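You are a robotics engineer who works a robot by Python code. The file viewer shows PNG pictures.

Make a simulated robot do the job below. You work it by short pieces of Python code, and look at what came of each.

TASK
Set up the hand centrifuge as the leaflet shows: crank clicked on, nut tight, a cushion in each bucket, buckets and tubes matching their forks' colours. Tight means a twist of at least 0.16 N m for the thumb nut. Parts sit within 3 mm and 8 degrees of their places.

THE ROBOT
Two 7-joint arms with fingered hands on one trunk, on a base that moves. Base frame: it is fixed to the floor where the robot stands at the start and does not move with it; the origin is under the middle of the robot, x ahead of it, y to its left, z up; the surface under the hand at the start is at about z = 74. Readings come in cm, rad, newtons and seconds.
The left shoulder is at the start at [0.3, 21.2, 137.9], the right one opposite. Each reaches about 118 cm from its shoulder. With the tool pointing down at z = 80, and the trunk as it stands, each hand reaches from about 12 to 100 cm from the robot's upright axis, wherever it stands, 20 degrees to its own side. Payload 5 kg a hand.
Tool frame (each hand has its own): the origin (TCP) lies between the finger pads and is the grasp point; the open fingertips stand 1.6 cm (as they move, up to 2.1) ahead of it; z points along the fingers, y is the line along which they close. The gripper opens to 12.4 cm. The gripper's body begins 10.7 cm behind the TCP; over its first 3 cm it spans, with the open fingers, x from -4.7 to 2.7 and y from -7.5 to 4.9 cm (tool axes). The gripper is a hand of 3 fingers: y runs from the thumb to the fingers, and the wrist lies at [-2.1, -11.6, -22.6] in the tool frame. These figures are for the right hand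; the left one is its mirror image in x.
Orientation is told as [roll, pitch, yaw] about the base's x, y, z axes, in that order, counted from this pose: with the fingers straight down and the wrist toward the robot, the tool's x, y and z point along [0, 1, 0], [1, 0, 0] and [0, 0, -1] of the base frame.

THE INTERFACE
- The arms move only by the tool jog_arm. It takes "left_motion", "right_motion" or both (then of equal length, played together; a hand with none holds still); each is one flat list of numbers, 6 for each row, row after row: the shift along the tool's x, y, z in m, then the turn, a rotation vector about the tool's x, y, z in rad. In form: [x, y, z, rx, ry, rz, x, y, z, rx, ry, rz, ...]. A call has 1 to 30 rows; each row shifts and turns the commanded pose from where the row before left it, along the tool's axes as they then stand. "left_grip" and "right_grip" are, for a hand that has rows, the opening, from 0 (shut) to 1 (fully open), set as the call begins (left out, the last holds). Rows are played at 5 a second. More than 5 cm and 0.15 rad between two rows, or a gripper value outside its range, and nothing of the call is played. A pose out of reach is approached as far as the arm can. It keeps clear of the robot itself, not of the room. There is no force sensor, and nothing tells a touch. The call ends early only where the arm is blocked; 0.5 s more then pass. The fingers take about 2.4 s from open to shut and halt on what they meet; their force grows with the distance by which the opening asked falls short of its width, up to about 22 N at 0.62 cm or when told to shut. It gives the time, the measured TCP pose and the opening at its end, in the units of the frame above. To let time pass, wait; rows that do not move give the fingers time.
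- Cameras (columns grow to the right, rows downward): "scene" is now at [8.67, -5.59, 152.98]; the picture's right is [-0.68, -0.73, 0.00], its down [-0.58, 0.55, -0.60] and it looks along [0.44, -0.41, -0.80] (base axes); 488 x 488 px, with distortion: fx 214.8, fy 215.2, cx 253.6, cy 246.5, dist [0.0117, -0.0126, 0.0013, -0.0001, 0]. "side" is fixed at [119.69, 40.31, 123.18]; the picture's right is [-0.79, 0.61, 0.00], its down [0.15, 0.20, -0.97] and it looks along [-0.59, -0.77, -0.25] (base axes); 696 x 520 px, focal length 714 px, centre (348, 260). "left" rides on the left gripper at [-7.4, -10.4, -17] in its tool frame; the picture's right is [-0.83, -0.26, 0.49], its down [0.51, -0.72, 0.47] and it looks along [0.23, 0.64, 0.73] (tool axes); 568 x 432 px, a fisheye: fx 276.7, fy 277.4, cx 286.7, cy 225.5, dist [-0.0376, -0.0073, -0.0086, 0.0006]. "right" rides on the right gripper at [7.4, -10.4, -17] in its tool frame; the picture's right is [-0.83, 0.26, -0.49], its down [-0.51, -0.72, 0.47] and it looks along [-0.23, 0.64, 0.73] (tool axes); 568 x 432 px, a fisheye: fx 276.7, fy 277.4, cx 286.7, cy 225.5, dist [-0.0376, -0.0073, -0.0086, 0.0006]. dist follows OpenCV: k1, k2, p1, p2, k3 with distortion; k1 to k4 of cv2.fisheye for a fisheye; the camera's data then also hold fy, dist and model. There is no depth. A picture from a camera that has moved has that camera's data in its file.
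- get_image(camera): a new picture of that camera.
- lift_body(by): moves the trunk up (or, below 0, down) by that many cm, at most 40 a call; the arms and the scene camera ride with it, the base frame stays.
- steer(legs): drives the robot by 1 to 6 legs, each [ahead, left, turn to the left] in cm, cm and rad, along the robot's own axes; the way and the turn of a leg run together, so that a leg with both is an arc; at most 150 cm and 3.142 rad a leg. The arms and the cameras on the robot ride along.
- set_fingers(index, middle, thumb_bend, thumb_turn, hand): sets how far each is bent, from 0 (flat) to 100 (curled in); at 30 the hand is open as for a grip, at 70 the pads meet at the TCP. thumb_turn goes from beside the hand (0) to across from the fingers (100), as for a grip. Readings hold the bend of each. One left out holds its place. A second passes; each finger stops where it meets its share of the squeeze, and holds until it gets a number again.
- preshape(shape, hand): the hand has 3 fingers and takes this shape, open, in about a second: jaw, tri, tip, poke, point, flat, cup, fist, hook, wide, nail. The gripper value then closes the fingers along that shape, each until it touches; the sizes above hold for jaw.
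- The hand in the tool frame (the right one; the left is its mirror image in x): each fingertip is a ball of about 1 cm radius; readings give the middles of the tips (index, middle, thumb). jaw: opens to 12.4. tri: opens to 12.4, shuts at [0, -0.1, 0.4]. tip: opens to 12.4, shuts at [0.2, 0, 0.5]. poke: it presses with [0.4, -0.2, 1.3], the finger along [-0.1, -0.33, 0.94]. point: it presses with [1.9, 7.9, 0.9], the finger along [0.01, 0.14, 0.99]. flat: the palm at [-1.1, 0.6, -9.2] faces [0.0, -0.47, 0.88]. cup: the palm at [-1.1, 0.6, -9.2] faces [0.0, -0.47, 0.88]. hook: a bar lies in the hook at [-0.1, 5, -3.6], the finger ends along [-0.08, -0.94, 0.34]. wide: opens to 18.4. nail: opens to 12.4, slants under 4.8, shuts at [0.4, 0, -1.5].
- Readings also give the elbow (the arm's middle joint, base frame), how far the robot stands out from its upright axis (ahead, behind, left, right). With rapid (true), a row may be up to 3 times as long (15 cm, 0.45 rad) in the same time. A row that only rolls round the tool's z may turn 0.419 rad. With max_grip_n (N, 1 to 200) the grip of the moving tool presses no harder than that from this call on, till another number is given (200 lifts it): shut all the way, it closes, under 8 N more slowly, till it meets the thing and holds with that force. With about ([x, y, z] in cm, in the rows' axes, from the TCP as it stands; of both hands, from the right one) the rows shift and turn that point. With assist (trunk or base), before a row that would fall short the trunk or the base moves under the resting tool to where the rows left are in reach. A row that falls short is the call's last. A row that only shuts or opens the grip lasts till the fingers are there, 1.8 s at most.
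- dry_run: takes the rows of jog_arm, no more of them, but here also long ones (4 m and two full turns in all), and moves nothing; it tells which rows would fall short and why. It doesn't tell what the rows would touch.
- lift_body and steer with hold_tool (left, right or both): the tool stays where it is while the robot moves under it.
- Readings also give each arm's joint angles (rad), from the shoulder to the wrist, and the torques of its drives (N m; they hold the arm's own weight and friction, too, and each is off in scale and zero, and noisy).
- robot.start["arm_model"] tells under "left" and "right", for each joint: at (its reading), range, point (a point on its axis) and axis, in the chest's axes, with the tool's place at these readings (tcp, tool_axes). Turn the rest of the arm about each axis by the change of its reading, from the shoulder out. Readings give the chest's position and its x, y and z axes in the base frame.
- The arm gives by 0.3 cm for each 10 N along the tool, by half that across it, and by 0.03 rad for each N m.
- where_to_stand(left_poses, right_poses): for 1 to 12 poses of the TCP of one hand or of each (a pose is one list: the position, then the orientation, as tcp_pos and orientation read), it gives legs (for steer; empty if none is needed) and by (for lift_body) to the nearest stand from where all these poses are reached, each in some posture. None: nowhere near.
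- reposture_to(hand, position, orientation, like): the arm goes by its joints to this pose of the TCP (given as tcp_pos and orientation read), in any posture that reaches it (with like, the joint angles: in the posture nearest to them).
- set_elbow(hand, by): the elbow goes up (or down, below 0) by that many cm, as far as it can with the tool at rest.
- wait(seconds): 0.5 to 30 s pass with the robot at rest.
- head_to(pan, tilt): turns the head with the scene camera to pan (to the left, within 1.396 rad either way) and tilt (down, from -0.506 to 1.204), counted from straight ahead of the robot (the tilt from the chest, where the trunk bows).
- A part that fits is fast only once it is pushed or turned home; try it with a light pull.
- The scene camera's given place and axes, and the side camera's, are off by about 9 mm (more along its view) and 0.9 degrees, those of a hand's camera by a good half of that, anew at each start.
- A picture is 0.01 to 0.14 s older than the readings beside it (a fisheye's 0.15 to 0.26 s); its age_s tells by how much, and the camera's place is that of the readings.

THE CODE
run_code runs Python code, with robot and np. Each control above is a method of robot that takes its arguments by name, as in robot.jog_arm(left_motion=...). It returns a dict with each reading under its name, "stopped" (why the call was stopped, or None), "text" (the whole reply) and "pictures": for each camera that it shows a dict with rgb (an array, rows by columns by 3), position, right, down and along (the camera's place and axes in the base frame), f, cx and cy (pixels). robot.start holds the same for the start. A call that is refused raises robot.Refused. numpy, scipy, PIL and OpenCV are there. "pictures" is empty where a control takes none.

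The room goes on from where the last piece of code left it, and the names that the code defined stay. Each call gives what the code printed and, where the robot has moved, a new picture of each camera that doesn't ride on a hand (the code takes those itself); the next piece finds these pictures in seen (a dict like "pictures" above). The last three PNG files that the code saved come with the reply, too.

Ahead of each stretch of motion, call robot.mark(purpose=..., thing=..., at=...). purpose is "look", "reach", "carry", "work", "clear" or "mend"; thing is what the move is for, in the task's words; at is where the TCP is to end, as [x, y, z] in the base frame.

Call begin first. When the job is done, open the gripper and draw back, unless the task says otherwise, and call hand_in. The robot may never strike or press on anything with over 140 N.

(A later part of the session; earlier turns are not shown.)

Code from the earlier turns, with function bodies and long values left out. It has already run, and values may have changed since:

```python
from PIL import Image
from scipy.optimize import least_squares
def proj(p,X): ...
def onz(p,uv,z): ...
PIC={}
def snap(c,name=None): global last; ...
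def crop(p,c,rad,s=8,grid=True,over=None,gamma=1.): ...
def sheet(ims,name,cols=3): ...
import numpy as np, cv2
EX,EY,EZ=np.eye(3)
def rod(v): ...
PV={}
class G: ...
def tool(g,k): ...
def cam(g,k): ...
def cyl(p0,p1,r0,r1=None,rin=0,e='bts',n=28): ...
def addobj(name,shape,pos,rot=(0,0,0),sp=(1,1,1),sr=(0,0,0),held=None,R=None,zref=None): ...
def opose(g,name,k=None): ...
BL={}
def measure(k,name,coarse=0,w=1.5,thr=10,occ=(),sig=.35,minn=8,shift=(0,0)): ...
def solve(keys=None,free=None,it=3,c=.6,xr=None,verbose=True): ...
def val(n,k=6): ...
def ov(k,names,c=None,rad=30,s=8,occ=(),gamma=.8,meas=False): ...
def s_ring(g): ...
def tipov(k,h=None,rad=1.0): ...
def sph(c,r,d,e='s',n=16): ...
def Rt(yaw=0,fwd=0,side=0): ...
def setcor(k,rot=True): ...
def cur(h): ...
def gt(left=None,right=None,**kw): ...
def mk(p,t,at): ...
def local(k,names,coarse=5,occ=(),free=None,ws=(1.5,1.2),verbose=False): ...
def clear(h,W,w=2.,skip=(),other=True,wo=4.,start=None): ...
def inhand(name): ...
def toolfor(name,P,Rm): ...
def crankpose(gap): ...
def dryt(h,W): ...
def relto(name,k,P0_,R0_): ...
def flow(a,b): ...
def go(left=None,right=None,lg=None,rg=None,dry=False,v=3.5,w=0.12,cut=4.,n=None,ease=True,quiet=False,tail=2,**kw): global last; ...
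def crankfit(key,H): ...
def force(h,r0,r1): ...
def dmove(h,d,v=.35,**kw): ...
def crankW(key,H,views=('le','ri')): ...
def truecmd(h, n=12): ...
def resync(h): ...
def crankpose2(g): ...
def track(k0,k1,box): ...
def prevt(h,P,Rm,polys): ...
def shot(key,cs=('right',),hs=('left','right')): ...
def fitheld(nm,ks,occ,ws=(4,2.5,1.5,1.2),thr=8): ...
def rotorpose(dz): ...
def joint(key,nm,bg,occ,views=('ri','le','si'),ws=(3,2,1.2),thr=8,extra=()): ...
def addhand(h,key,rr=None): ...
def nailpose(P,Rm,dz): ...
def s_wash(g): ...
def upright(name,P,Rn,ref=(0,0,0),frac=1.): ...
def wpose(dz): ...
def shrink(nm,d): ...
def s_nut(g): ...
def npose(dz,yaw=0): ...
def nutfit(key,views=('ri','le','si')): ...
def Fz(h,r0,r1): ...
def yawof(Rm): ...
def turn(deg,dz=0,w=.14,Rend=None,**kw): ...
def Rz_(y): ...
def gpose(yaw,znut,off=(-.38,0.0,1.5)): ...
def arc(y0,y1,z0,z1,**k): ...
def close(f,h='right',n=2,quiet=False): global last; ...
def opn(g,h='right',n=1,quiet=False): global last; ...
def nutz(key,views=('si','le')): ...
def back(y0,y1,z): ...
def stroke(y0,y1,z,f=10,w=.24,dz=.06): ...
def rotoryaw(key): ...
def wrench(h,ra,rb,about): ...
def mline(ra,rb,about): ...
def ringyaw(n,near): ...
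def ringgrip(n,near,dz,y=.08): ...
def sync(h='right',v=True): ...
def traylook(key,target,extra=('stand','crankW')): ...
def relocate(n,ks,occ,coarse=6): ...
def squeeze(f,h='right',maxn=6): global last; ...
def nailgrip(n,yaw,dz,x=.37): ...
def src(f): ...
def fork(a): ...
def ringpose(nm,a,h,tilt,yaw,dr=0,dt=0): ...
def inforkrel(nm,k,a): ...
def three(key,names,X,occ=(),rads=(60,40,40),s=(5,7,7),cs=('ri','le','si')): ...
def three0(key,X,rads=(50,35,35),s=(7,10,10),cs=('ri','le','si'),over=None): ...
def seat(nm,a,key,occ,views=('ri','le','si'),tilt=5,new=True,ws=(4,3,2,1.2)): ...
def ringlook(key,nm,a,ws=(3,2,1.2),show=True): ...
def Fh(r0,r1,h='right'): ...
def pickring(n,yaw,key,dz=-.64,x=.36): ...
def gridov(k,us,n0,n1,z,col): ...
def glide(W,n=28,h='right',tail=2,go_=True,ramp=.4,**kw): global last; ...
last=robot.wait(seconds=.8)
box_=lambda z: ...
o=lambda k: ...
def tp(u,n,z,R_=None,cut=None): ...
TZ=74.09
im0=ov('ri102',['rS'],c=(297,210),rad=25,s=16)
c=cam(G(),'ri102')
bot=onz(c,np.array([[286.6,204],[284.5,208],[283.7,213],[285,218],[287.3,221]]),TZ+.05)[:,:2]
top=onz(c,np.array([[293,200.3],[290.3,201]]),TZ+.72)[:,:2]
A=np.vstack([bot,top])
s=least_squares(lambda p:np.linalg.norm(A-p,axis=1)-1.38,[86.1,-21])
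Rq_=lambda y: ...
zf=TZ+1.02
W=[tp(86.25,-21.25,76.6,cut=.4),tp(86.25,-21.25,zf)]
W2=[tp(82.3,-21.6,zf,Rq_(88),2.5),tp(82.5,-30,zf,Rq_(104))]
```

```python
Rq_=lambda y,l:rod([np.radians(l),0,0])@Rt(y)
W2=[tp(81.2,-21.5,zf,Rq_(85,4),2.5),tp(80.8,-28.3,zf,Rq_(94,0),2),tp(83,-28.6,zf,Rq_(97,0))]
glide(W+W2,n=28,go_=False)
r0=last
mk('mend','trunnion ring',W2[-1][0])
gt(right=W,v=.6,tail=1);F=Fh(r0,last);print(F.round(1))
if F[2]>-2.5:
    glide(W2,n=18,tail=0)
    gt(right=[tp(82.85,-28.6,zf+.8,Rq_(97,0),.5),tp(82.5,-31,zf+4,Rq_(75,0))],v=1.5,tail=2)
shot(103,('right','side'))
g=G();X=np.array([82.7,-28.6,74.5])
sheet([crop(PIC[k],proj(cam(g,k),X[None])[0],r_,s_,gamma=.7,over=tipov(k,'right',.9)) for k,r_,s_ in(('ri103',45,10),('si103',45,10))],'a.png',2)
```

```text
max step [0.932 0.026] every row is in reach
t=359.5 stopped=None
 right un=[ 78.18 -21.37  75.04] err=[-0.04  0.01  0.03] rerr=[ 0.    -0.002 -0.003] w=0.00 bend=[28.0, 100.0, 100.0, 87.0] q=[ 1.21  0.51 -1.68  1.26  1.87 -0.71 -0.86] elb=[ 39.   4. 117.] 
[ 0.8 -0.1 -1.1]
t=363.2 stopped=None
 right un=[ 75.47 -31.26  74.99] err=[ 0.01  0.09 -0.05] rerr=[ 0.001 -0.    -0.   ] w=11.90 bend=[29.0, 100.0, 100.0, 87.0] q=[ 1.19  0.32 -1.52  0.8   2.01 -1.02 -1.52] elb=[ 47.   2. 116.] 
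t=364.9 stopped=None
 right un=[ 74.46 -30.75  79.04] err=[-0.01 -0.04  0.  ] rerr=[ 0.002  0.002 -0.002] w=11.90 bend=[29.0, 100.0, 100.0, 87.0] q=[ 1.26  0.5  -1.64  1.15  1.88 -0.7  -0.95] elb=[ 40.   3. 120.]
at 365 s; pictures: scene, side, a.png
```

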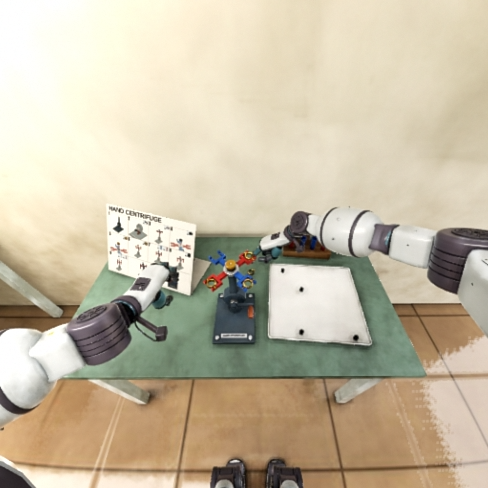

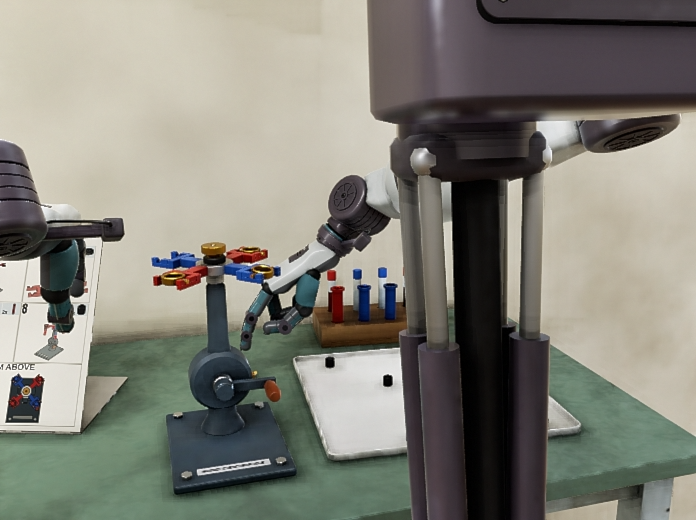

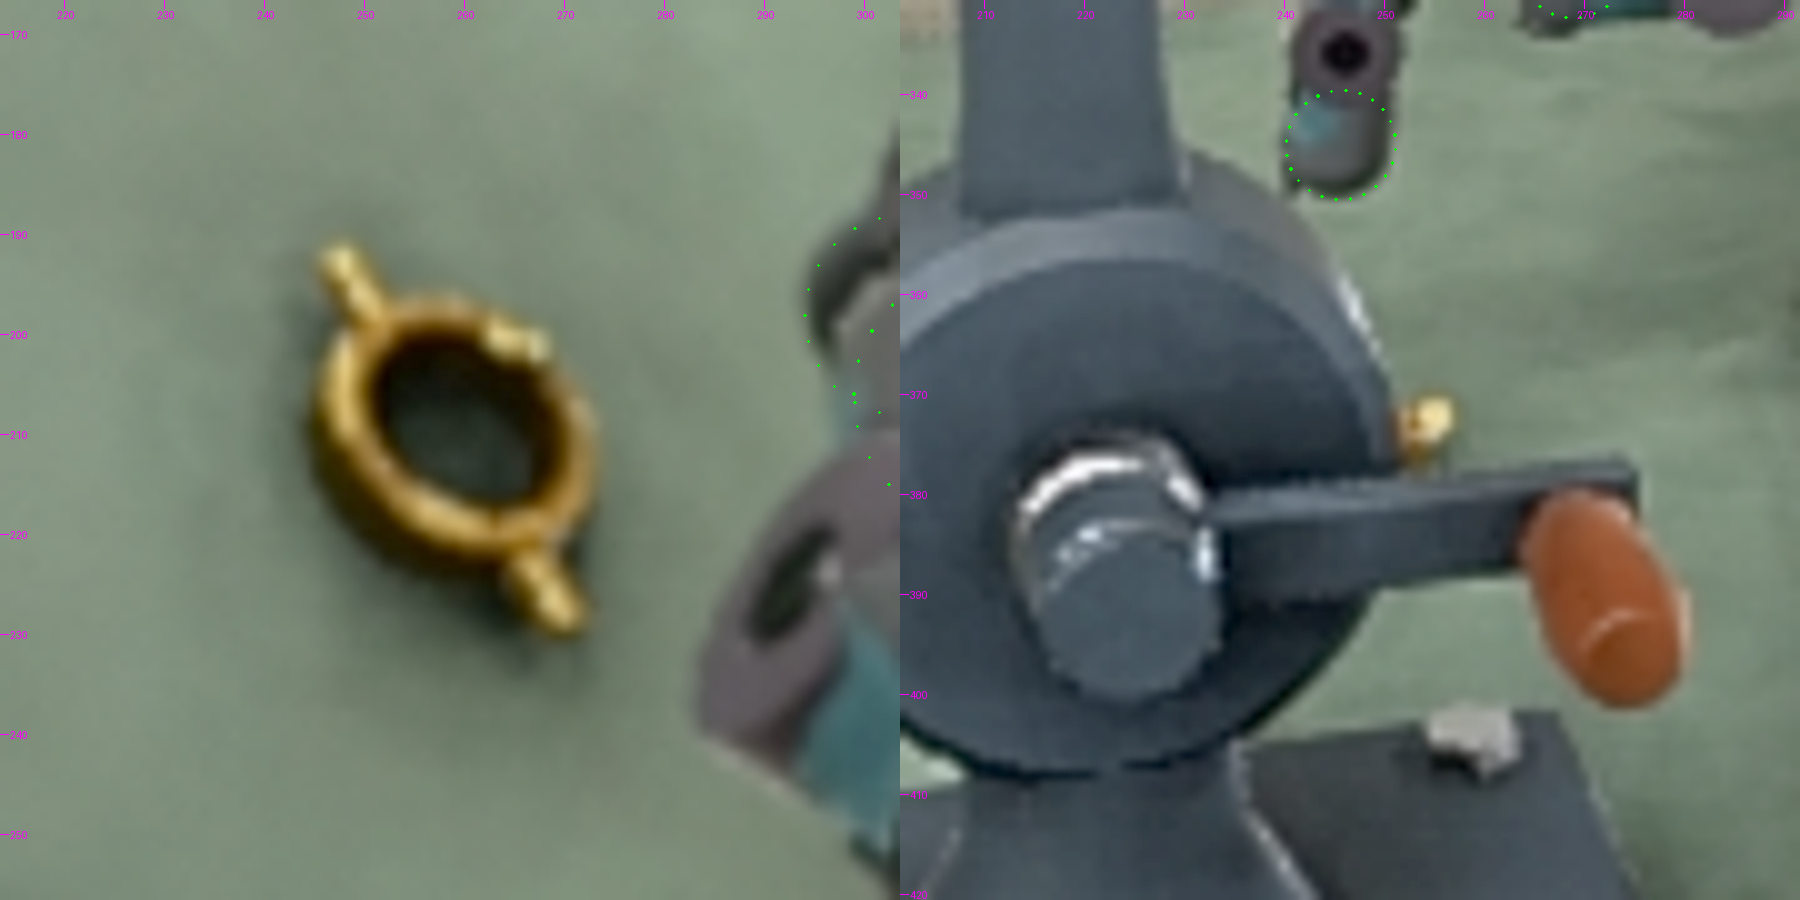

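```python
local('ri103',['stand','cush0','cush1','cush2','crankW'],coarse=3)
addobj('ring4',s_ring,[82.6,-28.6,TZ],sp=(1,1,0),sr=(0,0,1),R=np.eye(3));PV['ring4.5']=np.radians(32)
relocate('ring4',['ri103'],[],coarse=5);print(np.degrees(val('ring4')[5]))
sheet([ov('ri103',['ring4'],c=(259,210),rad=30,s=14)],'a.png')
setcor('ri103')
for yw in(32,40,50):
    Pg,Rg=nailgrip('ring4',yw,-.6,x=.34)
    print(yw,'cam',(Pg+Rg@[7.4,-10.4,-17]).round(1),'wrist',(Pg+Rg@[-2.1,-11.6,-22.6]).round(1),'thumb knuckle',(Pg+Rg@[1.5,-6.3,-1.7]).round(1),(Pg+Rg@[-1,-6.3,-1.7]).round(1))
    clear('right',[(Pg+[0,0,2],Rg),(Pg,Rg)],w=3.9)
```

```text
ring4 [ 82.851 -28.507  74.09    0.      0.      0.526]
30.12207862000744
cor right [-0.007 -0.052  0.017] [ 0.005  0.002 -0.003]
32 cam [ 83.4 -16.   90.5] wrist [ 74.7 -20.   96.1] thumb knuckle [ 80.5 -22.6  75.2] [ 78.4 -24.   75.2]
{'column': (2.8, 19, [83.0, -29.0, 73.0]), 'gear': (4.0, 19, [83.0, -29.0, 73.0]), 'rotor': (1.5, 19, [81.0, -29.0, 76.0]), 'table': (-2.5, 10, [83.0, -29.0, 73.0])}
40 cam [ 81.6 -16.1  90.5] wrist [ 73.6 -21.3  96.1] thumb knuckle [ 79.8 -23.   75.2] [ 77.8 -24.6  75.2]
{'column': (4.2, 19, [83.0, -29.0, 75.0]), 'gear': (5.0, 19, [83.0, -29.0, 73.0]), 'rotor': (1.9, 19, [82.0, -29.0, 76.0]), 'table': (-2.5, 10, [83.0, -29.0, 73.0])}
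50 cam [ 79.5 -16.5  90.5] wrist [ 72.5 -23.   96.1] thumb knuckle [ 78.8 -23.6  75.2] [ 77.2 -25.5  75.2]
{'column': (6.3, 19, [83.0, -29.0, 73.0]), 'gear': (6.5, 19, [83.0, -29.0, 73.0]), 'rotor': (2.7, 19, [82.0, -29.0, 75.0]), 'table': (-2.5, 10, [83.0, -29.0, 73.0])}
at 365 s; pictures: a.png
```

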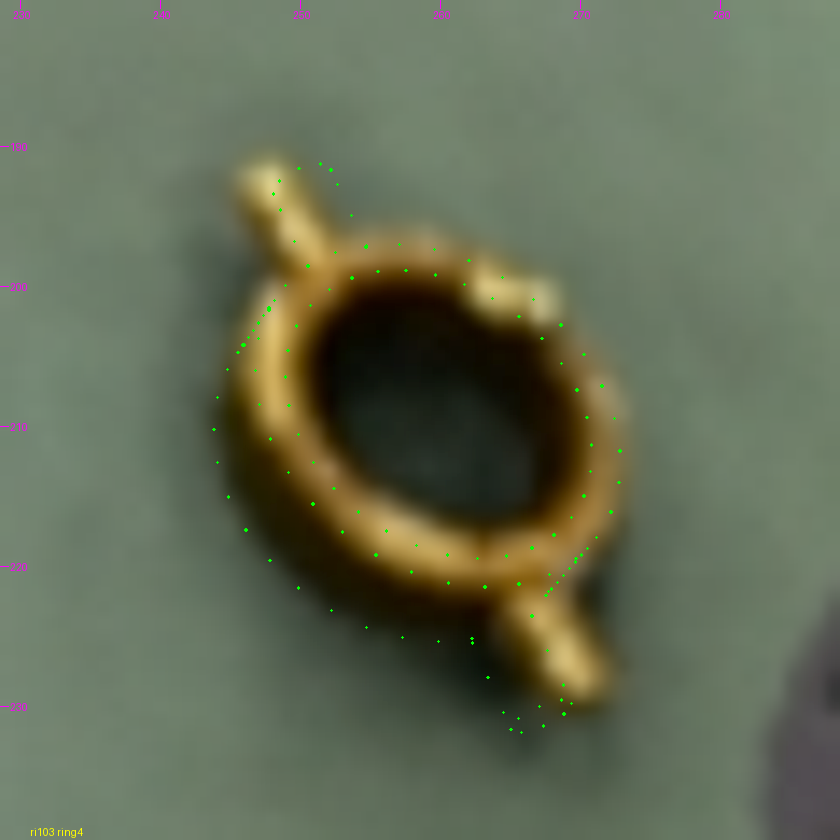

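```python
PV['ring4.5']=np.radians(38)
yw=42
Pg,Rg=nailgrip('ring4',yw,1.0,x=.34)
W=[(np.array([78.3,-30,77.8]),Rt(58),2),(Pg+[-.6,0,.5],Rg,1),(Pg,Rg)]
clear('right',W,w=3.9,skip=());glide(W,n=14,go_=False)
mk('mend','trunnion ring',Pg)
last=robot.preshape(shape='nail',hand='right')
glide(W,n=16,rg=.30,max_grip_n=200)
print(last['right_fingertips'])
shot(104,('right','side'))
H=addhand('right',104)
local('ri104',['stand','cush1','cush2','crankW'],coarse=3,occ=[H])
relocate('ring4',['ri104'],[H],coarse=4);print(np.degrees(val('ring4')[5]))
g=G();P,Rm=tool(g,'ri104');a,b=opose(g,'ring4','ri104');print(Rm.T@(a-P))
sheet([ov('ri104',['ring4'],c=(305,272),rad=60,s=7,occ=[H]),crop(PIC['si104'],(285,290),84,5)],'a.png')
```

```text
{'column': (4.6, 19, [83.0, -29.0, 75.0]), 'gear': (6.4, 19, [83.0, -29.0, 75.0]), 'rotor': (1.8, 19, [82.0, -29.0, 76.0]), 'table': (-0.9, 10, [83.0, -29.0, 75.0])}
max step [1.035 0.067] every row is in reach
t=369.8 stopped=None
 right un=[ 82.74 -28.89  75.05] err=[ 0.06 -0.14 -0.02] rerr=[ 0.001 -0.003  0.001] w=3.82 bend=[70.0, 93.0, 50.0, 100.0] q=[ 1.29  0.43 -1.84  1.32  0.92 -0.46  0.56] elb=[ 43.   2. 119.] 
[[0.36, 2.85, -1.52], [-1.26, -0.5, -5.69], [0.31, -3.04, -1.74]]
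ring4 [ 82.846 -28.514  74.09    0.      0.      0.574]
32.88286535929703
[ 0.262 -0.175  1.061]
at 370 s; pictures: scene, side, a.png
```

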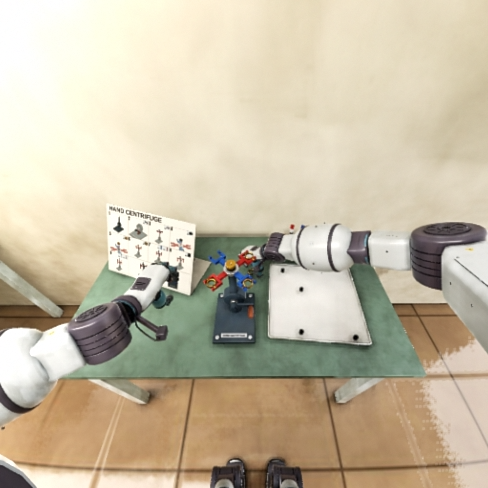

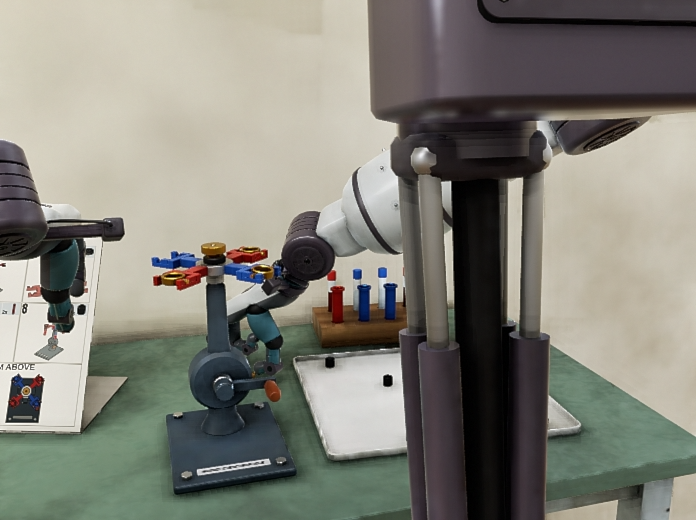

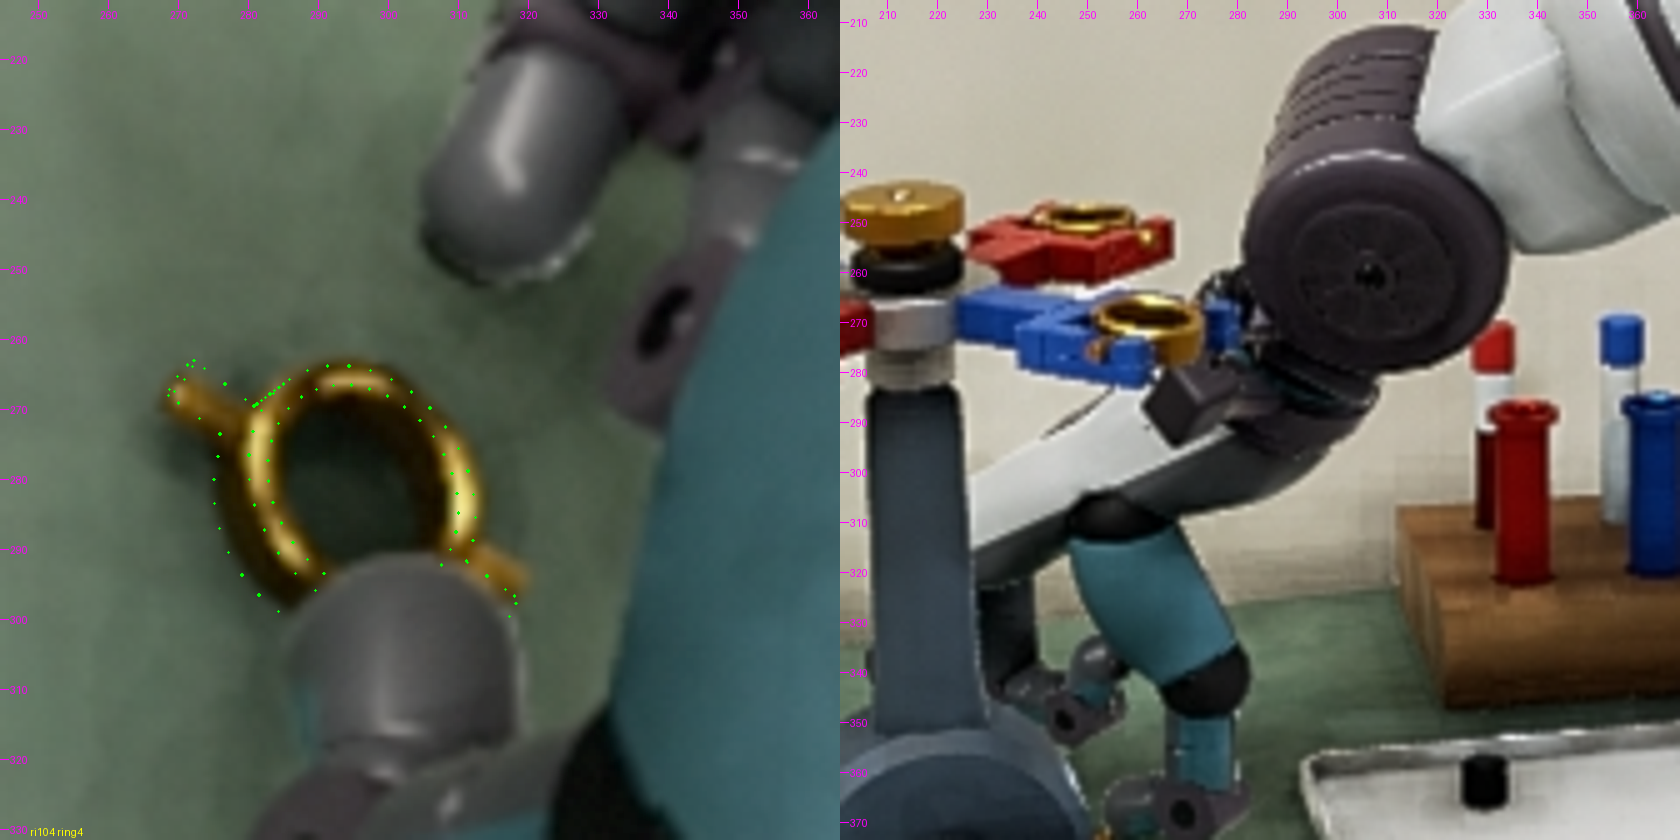

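```python
setcor('ri104')
PV['ring4.5']=np.radians(39)
yw=40
Pg,Rg=nailgrip('ring4',yw,-.74,x=.39);Pg=Pg+Rg@[0,.05,0];r0=last
gt(right=[(Pg,Rg)],v=.6,tail=2);print(Fh(r0,last).round(1),last['right_fingertips'])
shot(105)
sheet([crop(PIC['ri82'],(305,262),50,8),crop(PIC['ri105'],(305,262),50,8,gamma=.8)],'a.png',2)
```

```text
cor right [ 0.095 -0.053  0.08 ] [-0.004  0.001  0.   ]
t=371.3 stopped=None
 right un=[ 82.6  -28.88  73.57] err=[ 0.05 -0.05  0.3 ] rerr=[ 0.001 -0.008  0.   ] w=3.79 bend=[70.0, 93.0, 50.0, 100.0] q=[ 1.26  0.41 -1.84  1.28  0.88 -0.46  0.61] elb=[ 43.   2. 118.] 
[ 0.6  0.4 -5.2] [[0.42, 2.83, -1.49], [-1.26, -0.5, -5.69], [0.28, -2.92, -1.66]]
at 371 s; pictures: scene, side, a.png
```

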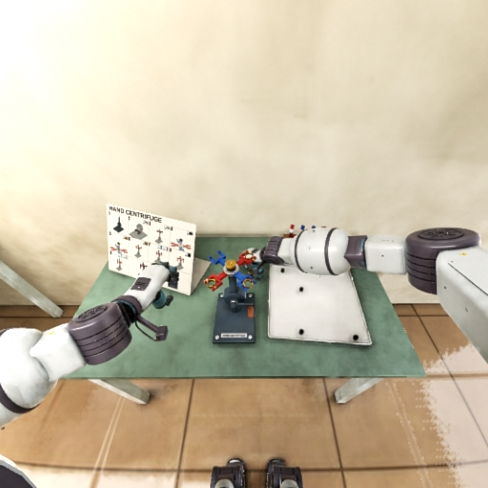

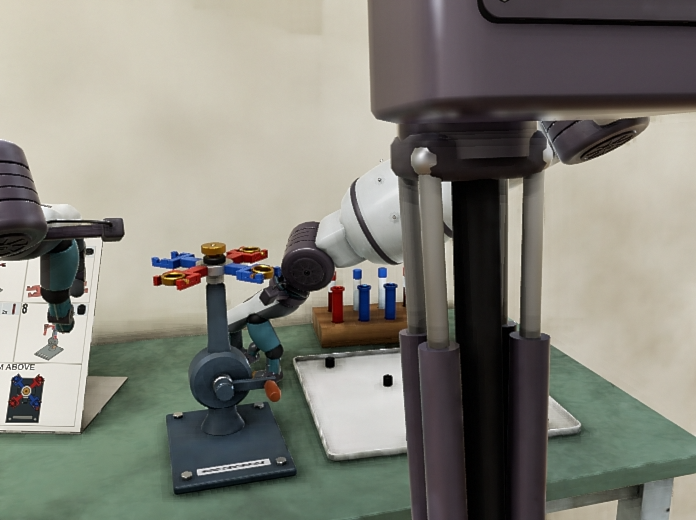

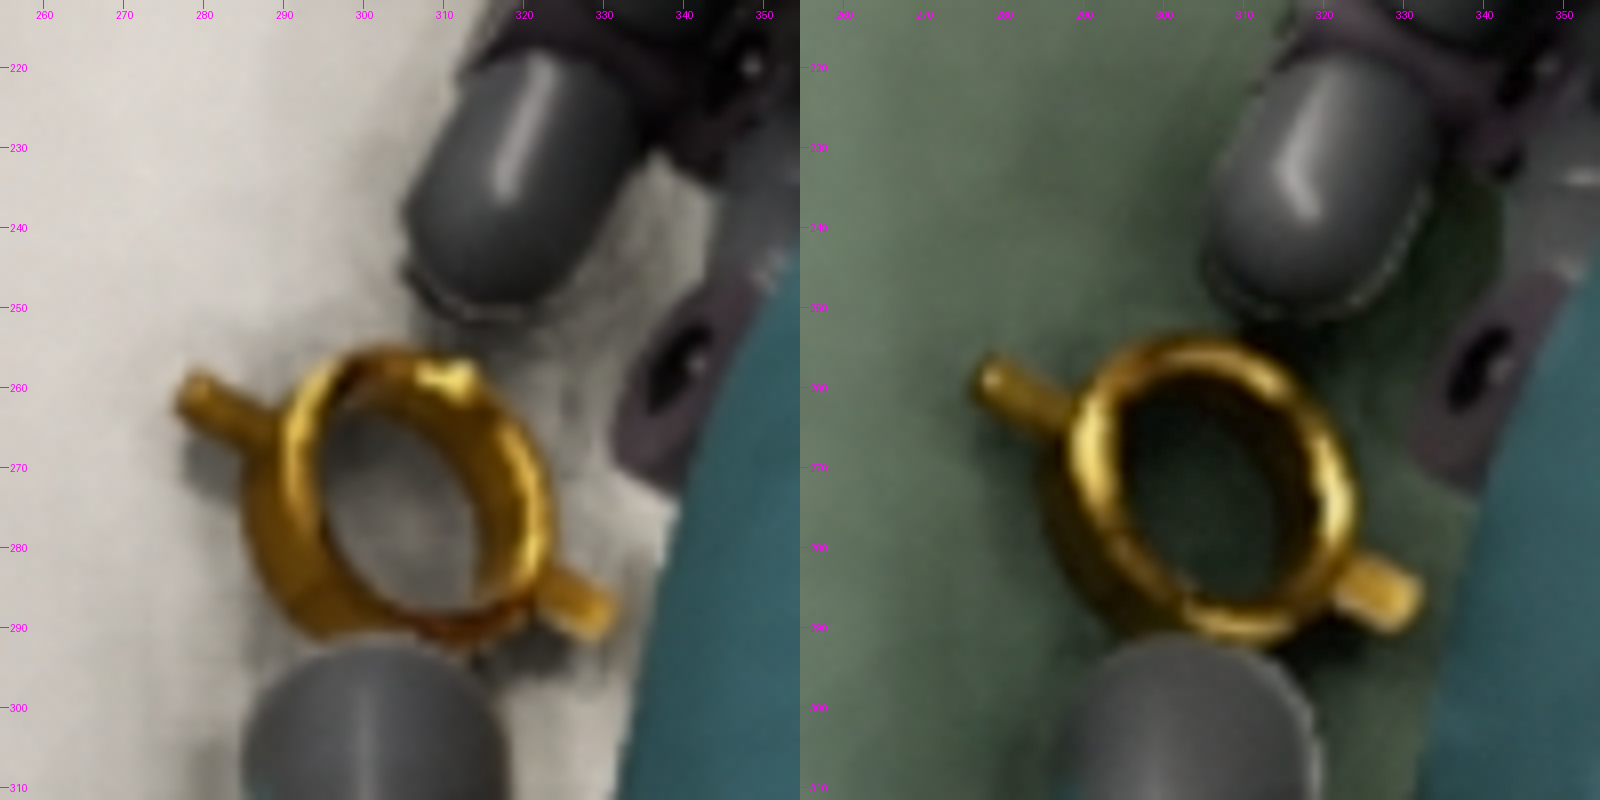

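```python
Rr=Rt(88)
Pr=np.array([74.5,-23,75.3+.45])-Rr@[.35,.12,-.5]
W=[(Pg+[0,0,1.5],Rg,.8),(np.array([78.5,-27,75.7]),Rt(62),2),(Pr,Rr)]
print(Pr);clear('right',W,w=2.5);glide(W,n=14,go_=False)
squeeze(5,maxn=4)
addobj('rg0',s_ring,[.36,-.11,-.55],sp=(.2,.2,.2),sr=(.1,.08,.1),held='right',R=np.diag([1,-1,-1.]))
if last['right_gripper_width']>2.1:
    mk('mend','trunnion ring',Pr)
    gt(right=[(Pg+[0,0,1.2],Rg)],v=.6,tail=0)
    glide(W,n=13)
shot(106,('right','side','left'))
X=np.array([74.5,-23,76]);g=G()
sheet([crop(PIC[k],proj(cam(g,k),X[None])[0],r_,s_) for k,r_,s_ in(('ri106',45,10),('si106',30,15))],'a.png',2)
```

```text
[ 74.368 -23.346  75.25 ]
{'column': (4.3, 19, [83.0, -29.0, 74.0]), 'gear': (4.9, 19, [83.0, -29.0, 73.0]), 'rotor': (2.5, 19, [82.0, -29.0, 75.0]), 'table': (-2.6, 10, [83.0, -29.0, 73.0])}
max step [1.179 0.097] every row is in reach
squeeze [2.39, 2.4] 373.5 [[0.44, 2.14, -1.42], [-1.34, -0.36, -6.85], [0.28, -2.34, -1.72]]
t=374.8 stopped=None
 right un=[ 82.67 -28.8   74.32] err=[ 0.12  0.03 -0.15] rerr=[-0.    -0.003 -0.001] w=1.90 bend=[73.0, 95.0, 50.0, 100.0] q=[ 1.27  0.42 -1.83  1.31  0.89 -0.48  0.61] elb=[ 43.   2. 119.] 
t=378.2 stopped=None
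 right un=[ 74.27 -23.34  75.18] err=[ 0.   -0.04  0.01] rerr=[-0.001 -0.005 -0.002] w=0.02 bend=[75.0, 99.0, 57.0, 100.0] q=[ 1.23  0.55 -1.71  1.24  1.98 -0.72 -1.19] elb=[ 38.   5. 118.]
at 378 s; pictures: scene, side, a.png
```

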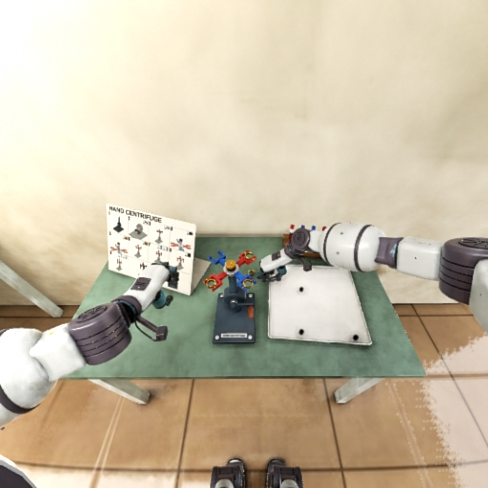

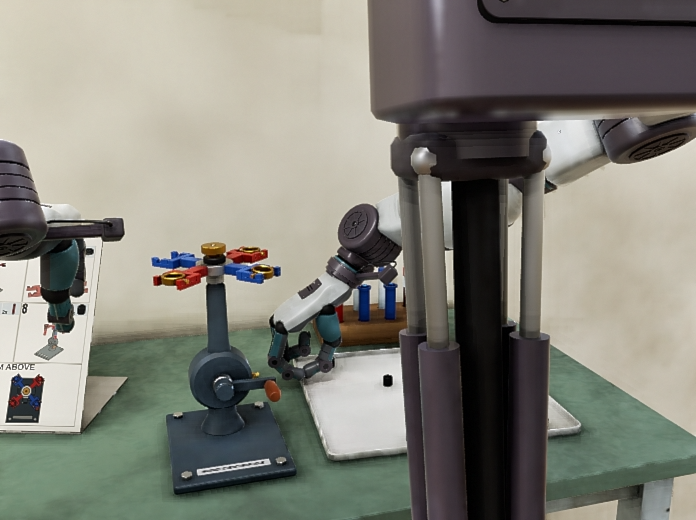

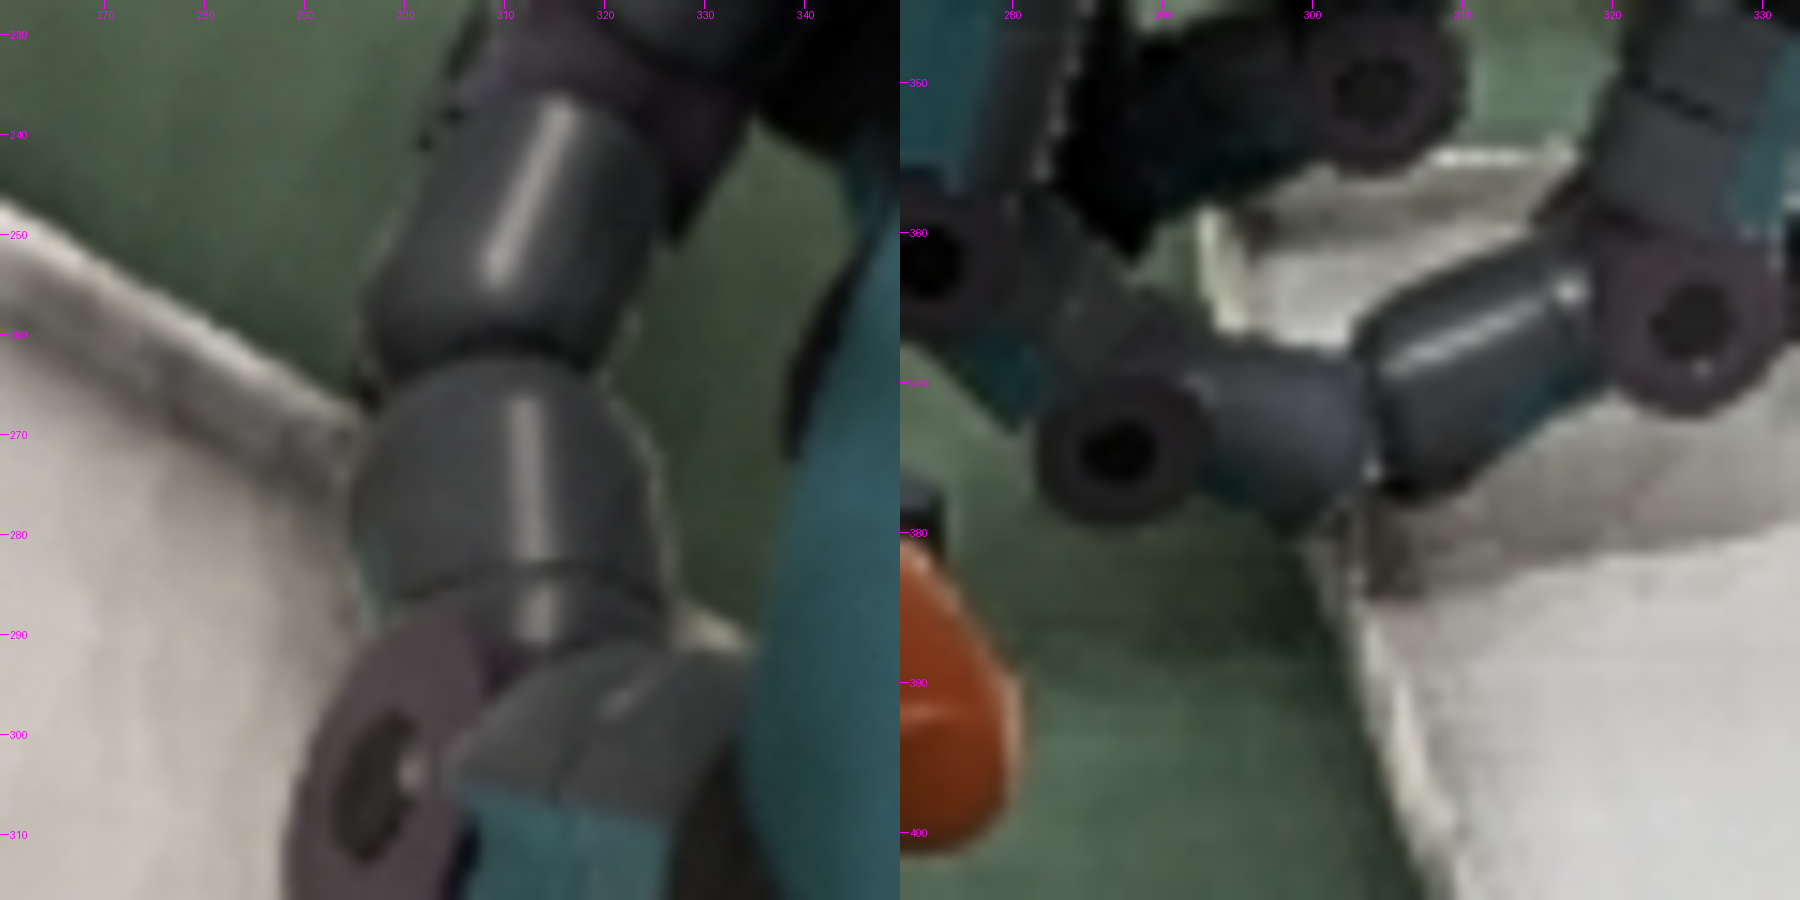

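```python
H=addhand('right',106)
local('ri106',['stand','cush1','cush2','crankW'],coarse=3,occ=[H])
g=G();X=np.array([82.6,-28.5,74.5]);print(proj(cam(g,'ri106'),X[None]))
snap('scene','sc106')
sheet([Image.fromarray(PIC['ri106']['rgb']).resize((900,684),Image.BICUBIC),crop(PIC['si106'],(255,372),17,20),crop(PIC['si103'],(255,372),17,20),crop(PIC['le106'],proj(cam(g,'le106'),X[None])[0],28,12)],'a.png',2)
```

```text
[[357.257 231.804]]
at 378 s; pictures: a.png
```

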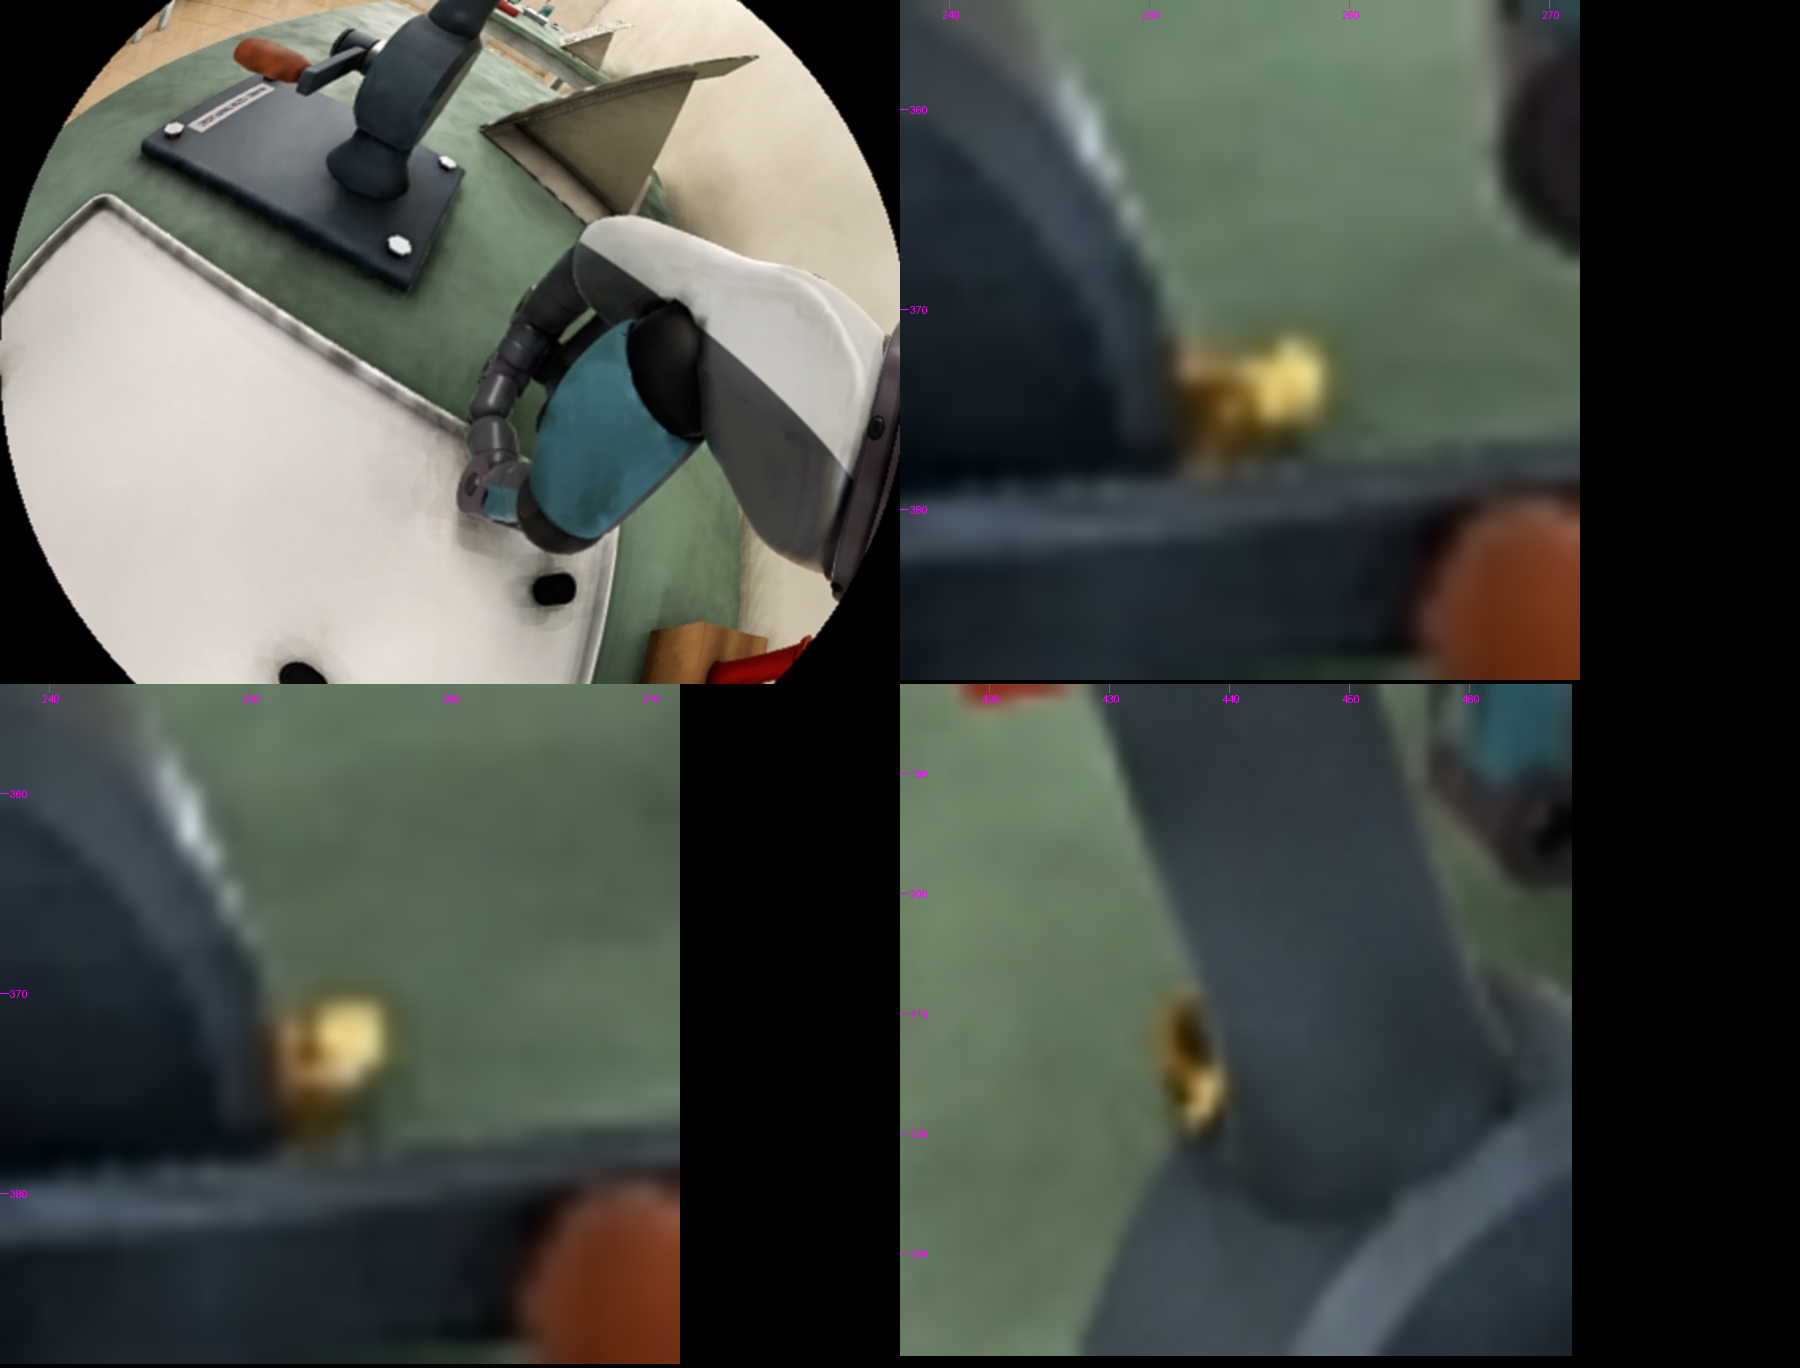

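```python
P,Rm=cur('right')
Pg,Rg=nailgrip('ring4',42,1.0,x=.34);Pg=Pg+[-.1,.2,0]
W=[(P+[.5,-.5,1.5],Rt(85),1),(np.array([79,-27.5,76.7]),Rt(58),2),(Pg,Rg)]
clear('right',W,w=3.9);glide(W,n=14,go_=False)
mk('mend','trunnion ring',Pg)
glide(W,n=13,rg=.30,max_grip_n=200)
shot(107,('right','side'))
H=addhand('right',107)
local('ri107',['stand','cush1','cush2','crankW'],coarse=3,occ=[H])
relocate('ring4',['ri107'],[H],coarse=6);print(np.degrees(val('ring4')[5]))
g=G();P,Rm=tool(g,'ri107');a,b=opose(g,'ring4','ri107');print(Rm.T@(a-P))
sheet([ov('ri107',['ring4'],c=(300,275),rad=45,s=10,occ=[H])],'a.png')
```

```text
{'column': (4.6, 19, [83.0, -29.0, 75.0]), 'gear': (6.4, 19, [83.0, -29.0, 75.0]), 'rotor': (2.2, 19, [82.0, -28.0, 75.0]), 'table': (-0.9, 10, [83.0, -29.0, 75.0])}
max step [1.147 0.092] every row is in reach
t=381.4 stopped=None
 right un=[ 82.42 -28.51  74.97] err=[-0.05  0.05 -0.04] rerr=[ 0.002 -0.003 -0.001] w=3.70 bend=[70.0, 93.0, 50.0, 100.0] q=[ 1.32  0.42 -1.89  1.32  0.93 -0.45  0.59] elb=[ 43.   1. 120.] 
ring4 [ 82.742 -28.024  74.09    0.      0.      0.689]
39.46372857970284
[ 0.493 -0.249  0.995]
at 381 s; pictures: scene, side, a.png
```

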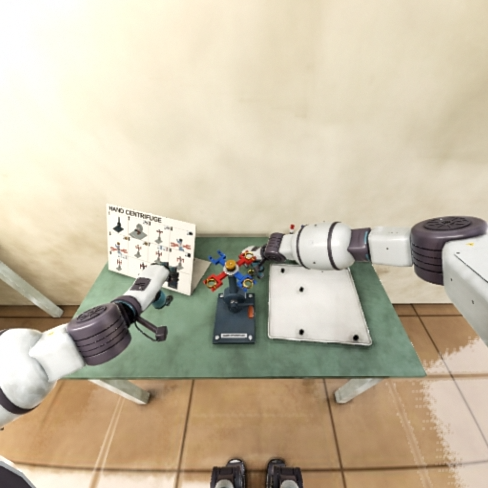

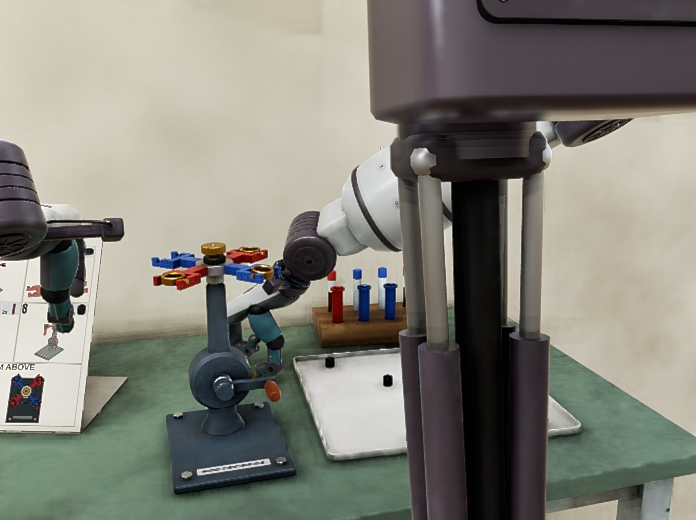

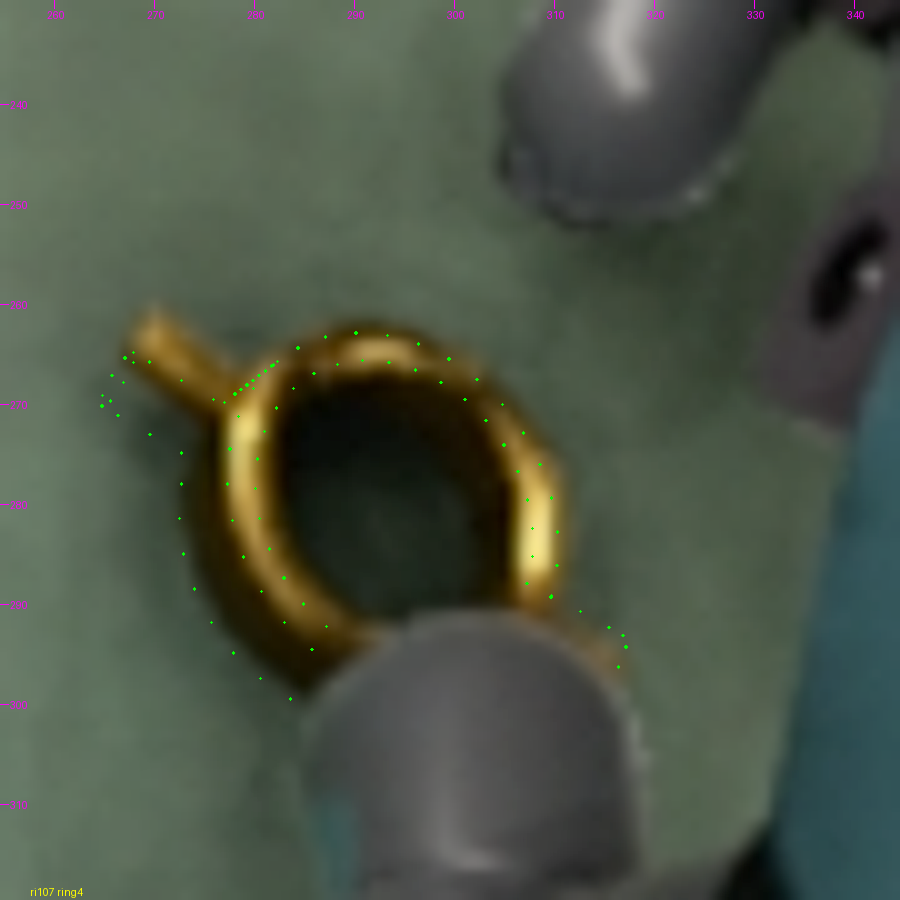

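```python
setcor('ri107')
PV['ring4.5']=np.radians(28)
yw=34
Pg,Rg=nailgrip('ring4',yw,-.56,x=.39);Pg=Pg+Rg@[0,.05,0];r0=last
gt(right=[(Pg+[0,0,.7],Rg,.3),(Pg,Rg)],v=.6,tail=2);print(Fh(r0,last).round(1),last['right_fingertips'])
shot(108)
sheet([crop(PIC['ri82'],(305,262),50,8),crop(PIC['ri108'],(305,262),50,8,gamma=.8)],'a.png',2)
Re=Rt(96);Pe=np.array([84.4,-20.6,Pg[2]])
W=[(np.array([82.8,-25,Pg[2]]),Rt(68),2),(Pe,Re)]
clear('right',W,w=2.5);glide(W,n=14,go_=False)
```

```text
cor right [0.077 0.019 0.073] [ 0.     0.002 -0.002]
t=382.9 stopped=None
 right un=[ 82.67 -28.38  73.59] err=[0.24 0.   0.13] rerr=[-0.    -0.004 -0.002] w=3.71 bend=[70.0, 93.0, 50.0, 100.0] q=[ 1.23  0.43 -1.79  1.33  0.72 -0.55  0.8 ] elb=[ 43.   3. 117.] 
[-1.5  4.1 -0.7] [[0.39, 2.9, -1.52], [-1.39, -0.47, -5.65], [0.36, -2.84, -1.66]]
{'column': (3.0, 19, [83.0, -28.0, 74.0]), 'gear': (1.8, 4, [84.0, -21.0, 74.0]), 'crank': (7.8, 19, [83.0, -28.0, 74.0]), 'rotor': (2.5, 18, [83.0, -28.0, 74.0]), 'table': (-2.4, 10, [84.0, -21.0, 74.0])}
max step [1.039 0.122] every row is in reach
at 383 s; pictures: scene, side, a.png
```

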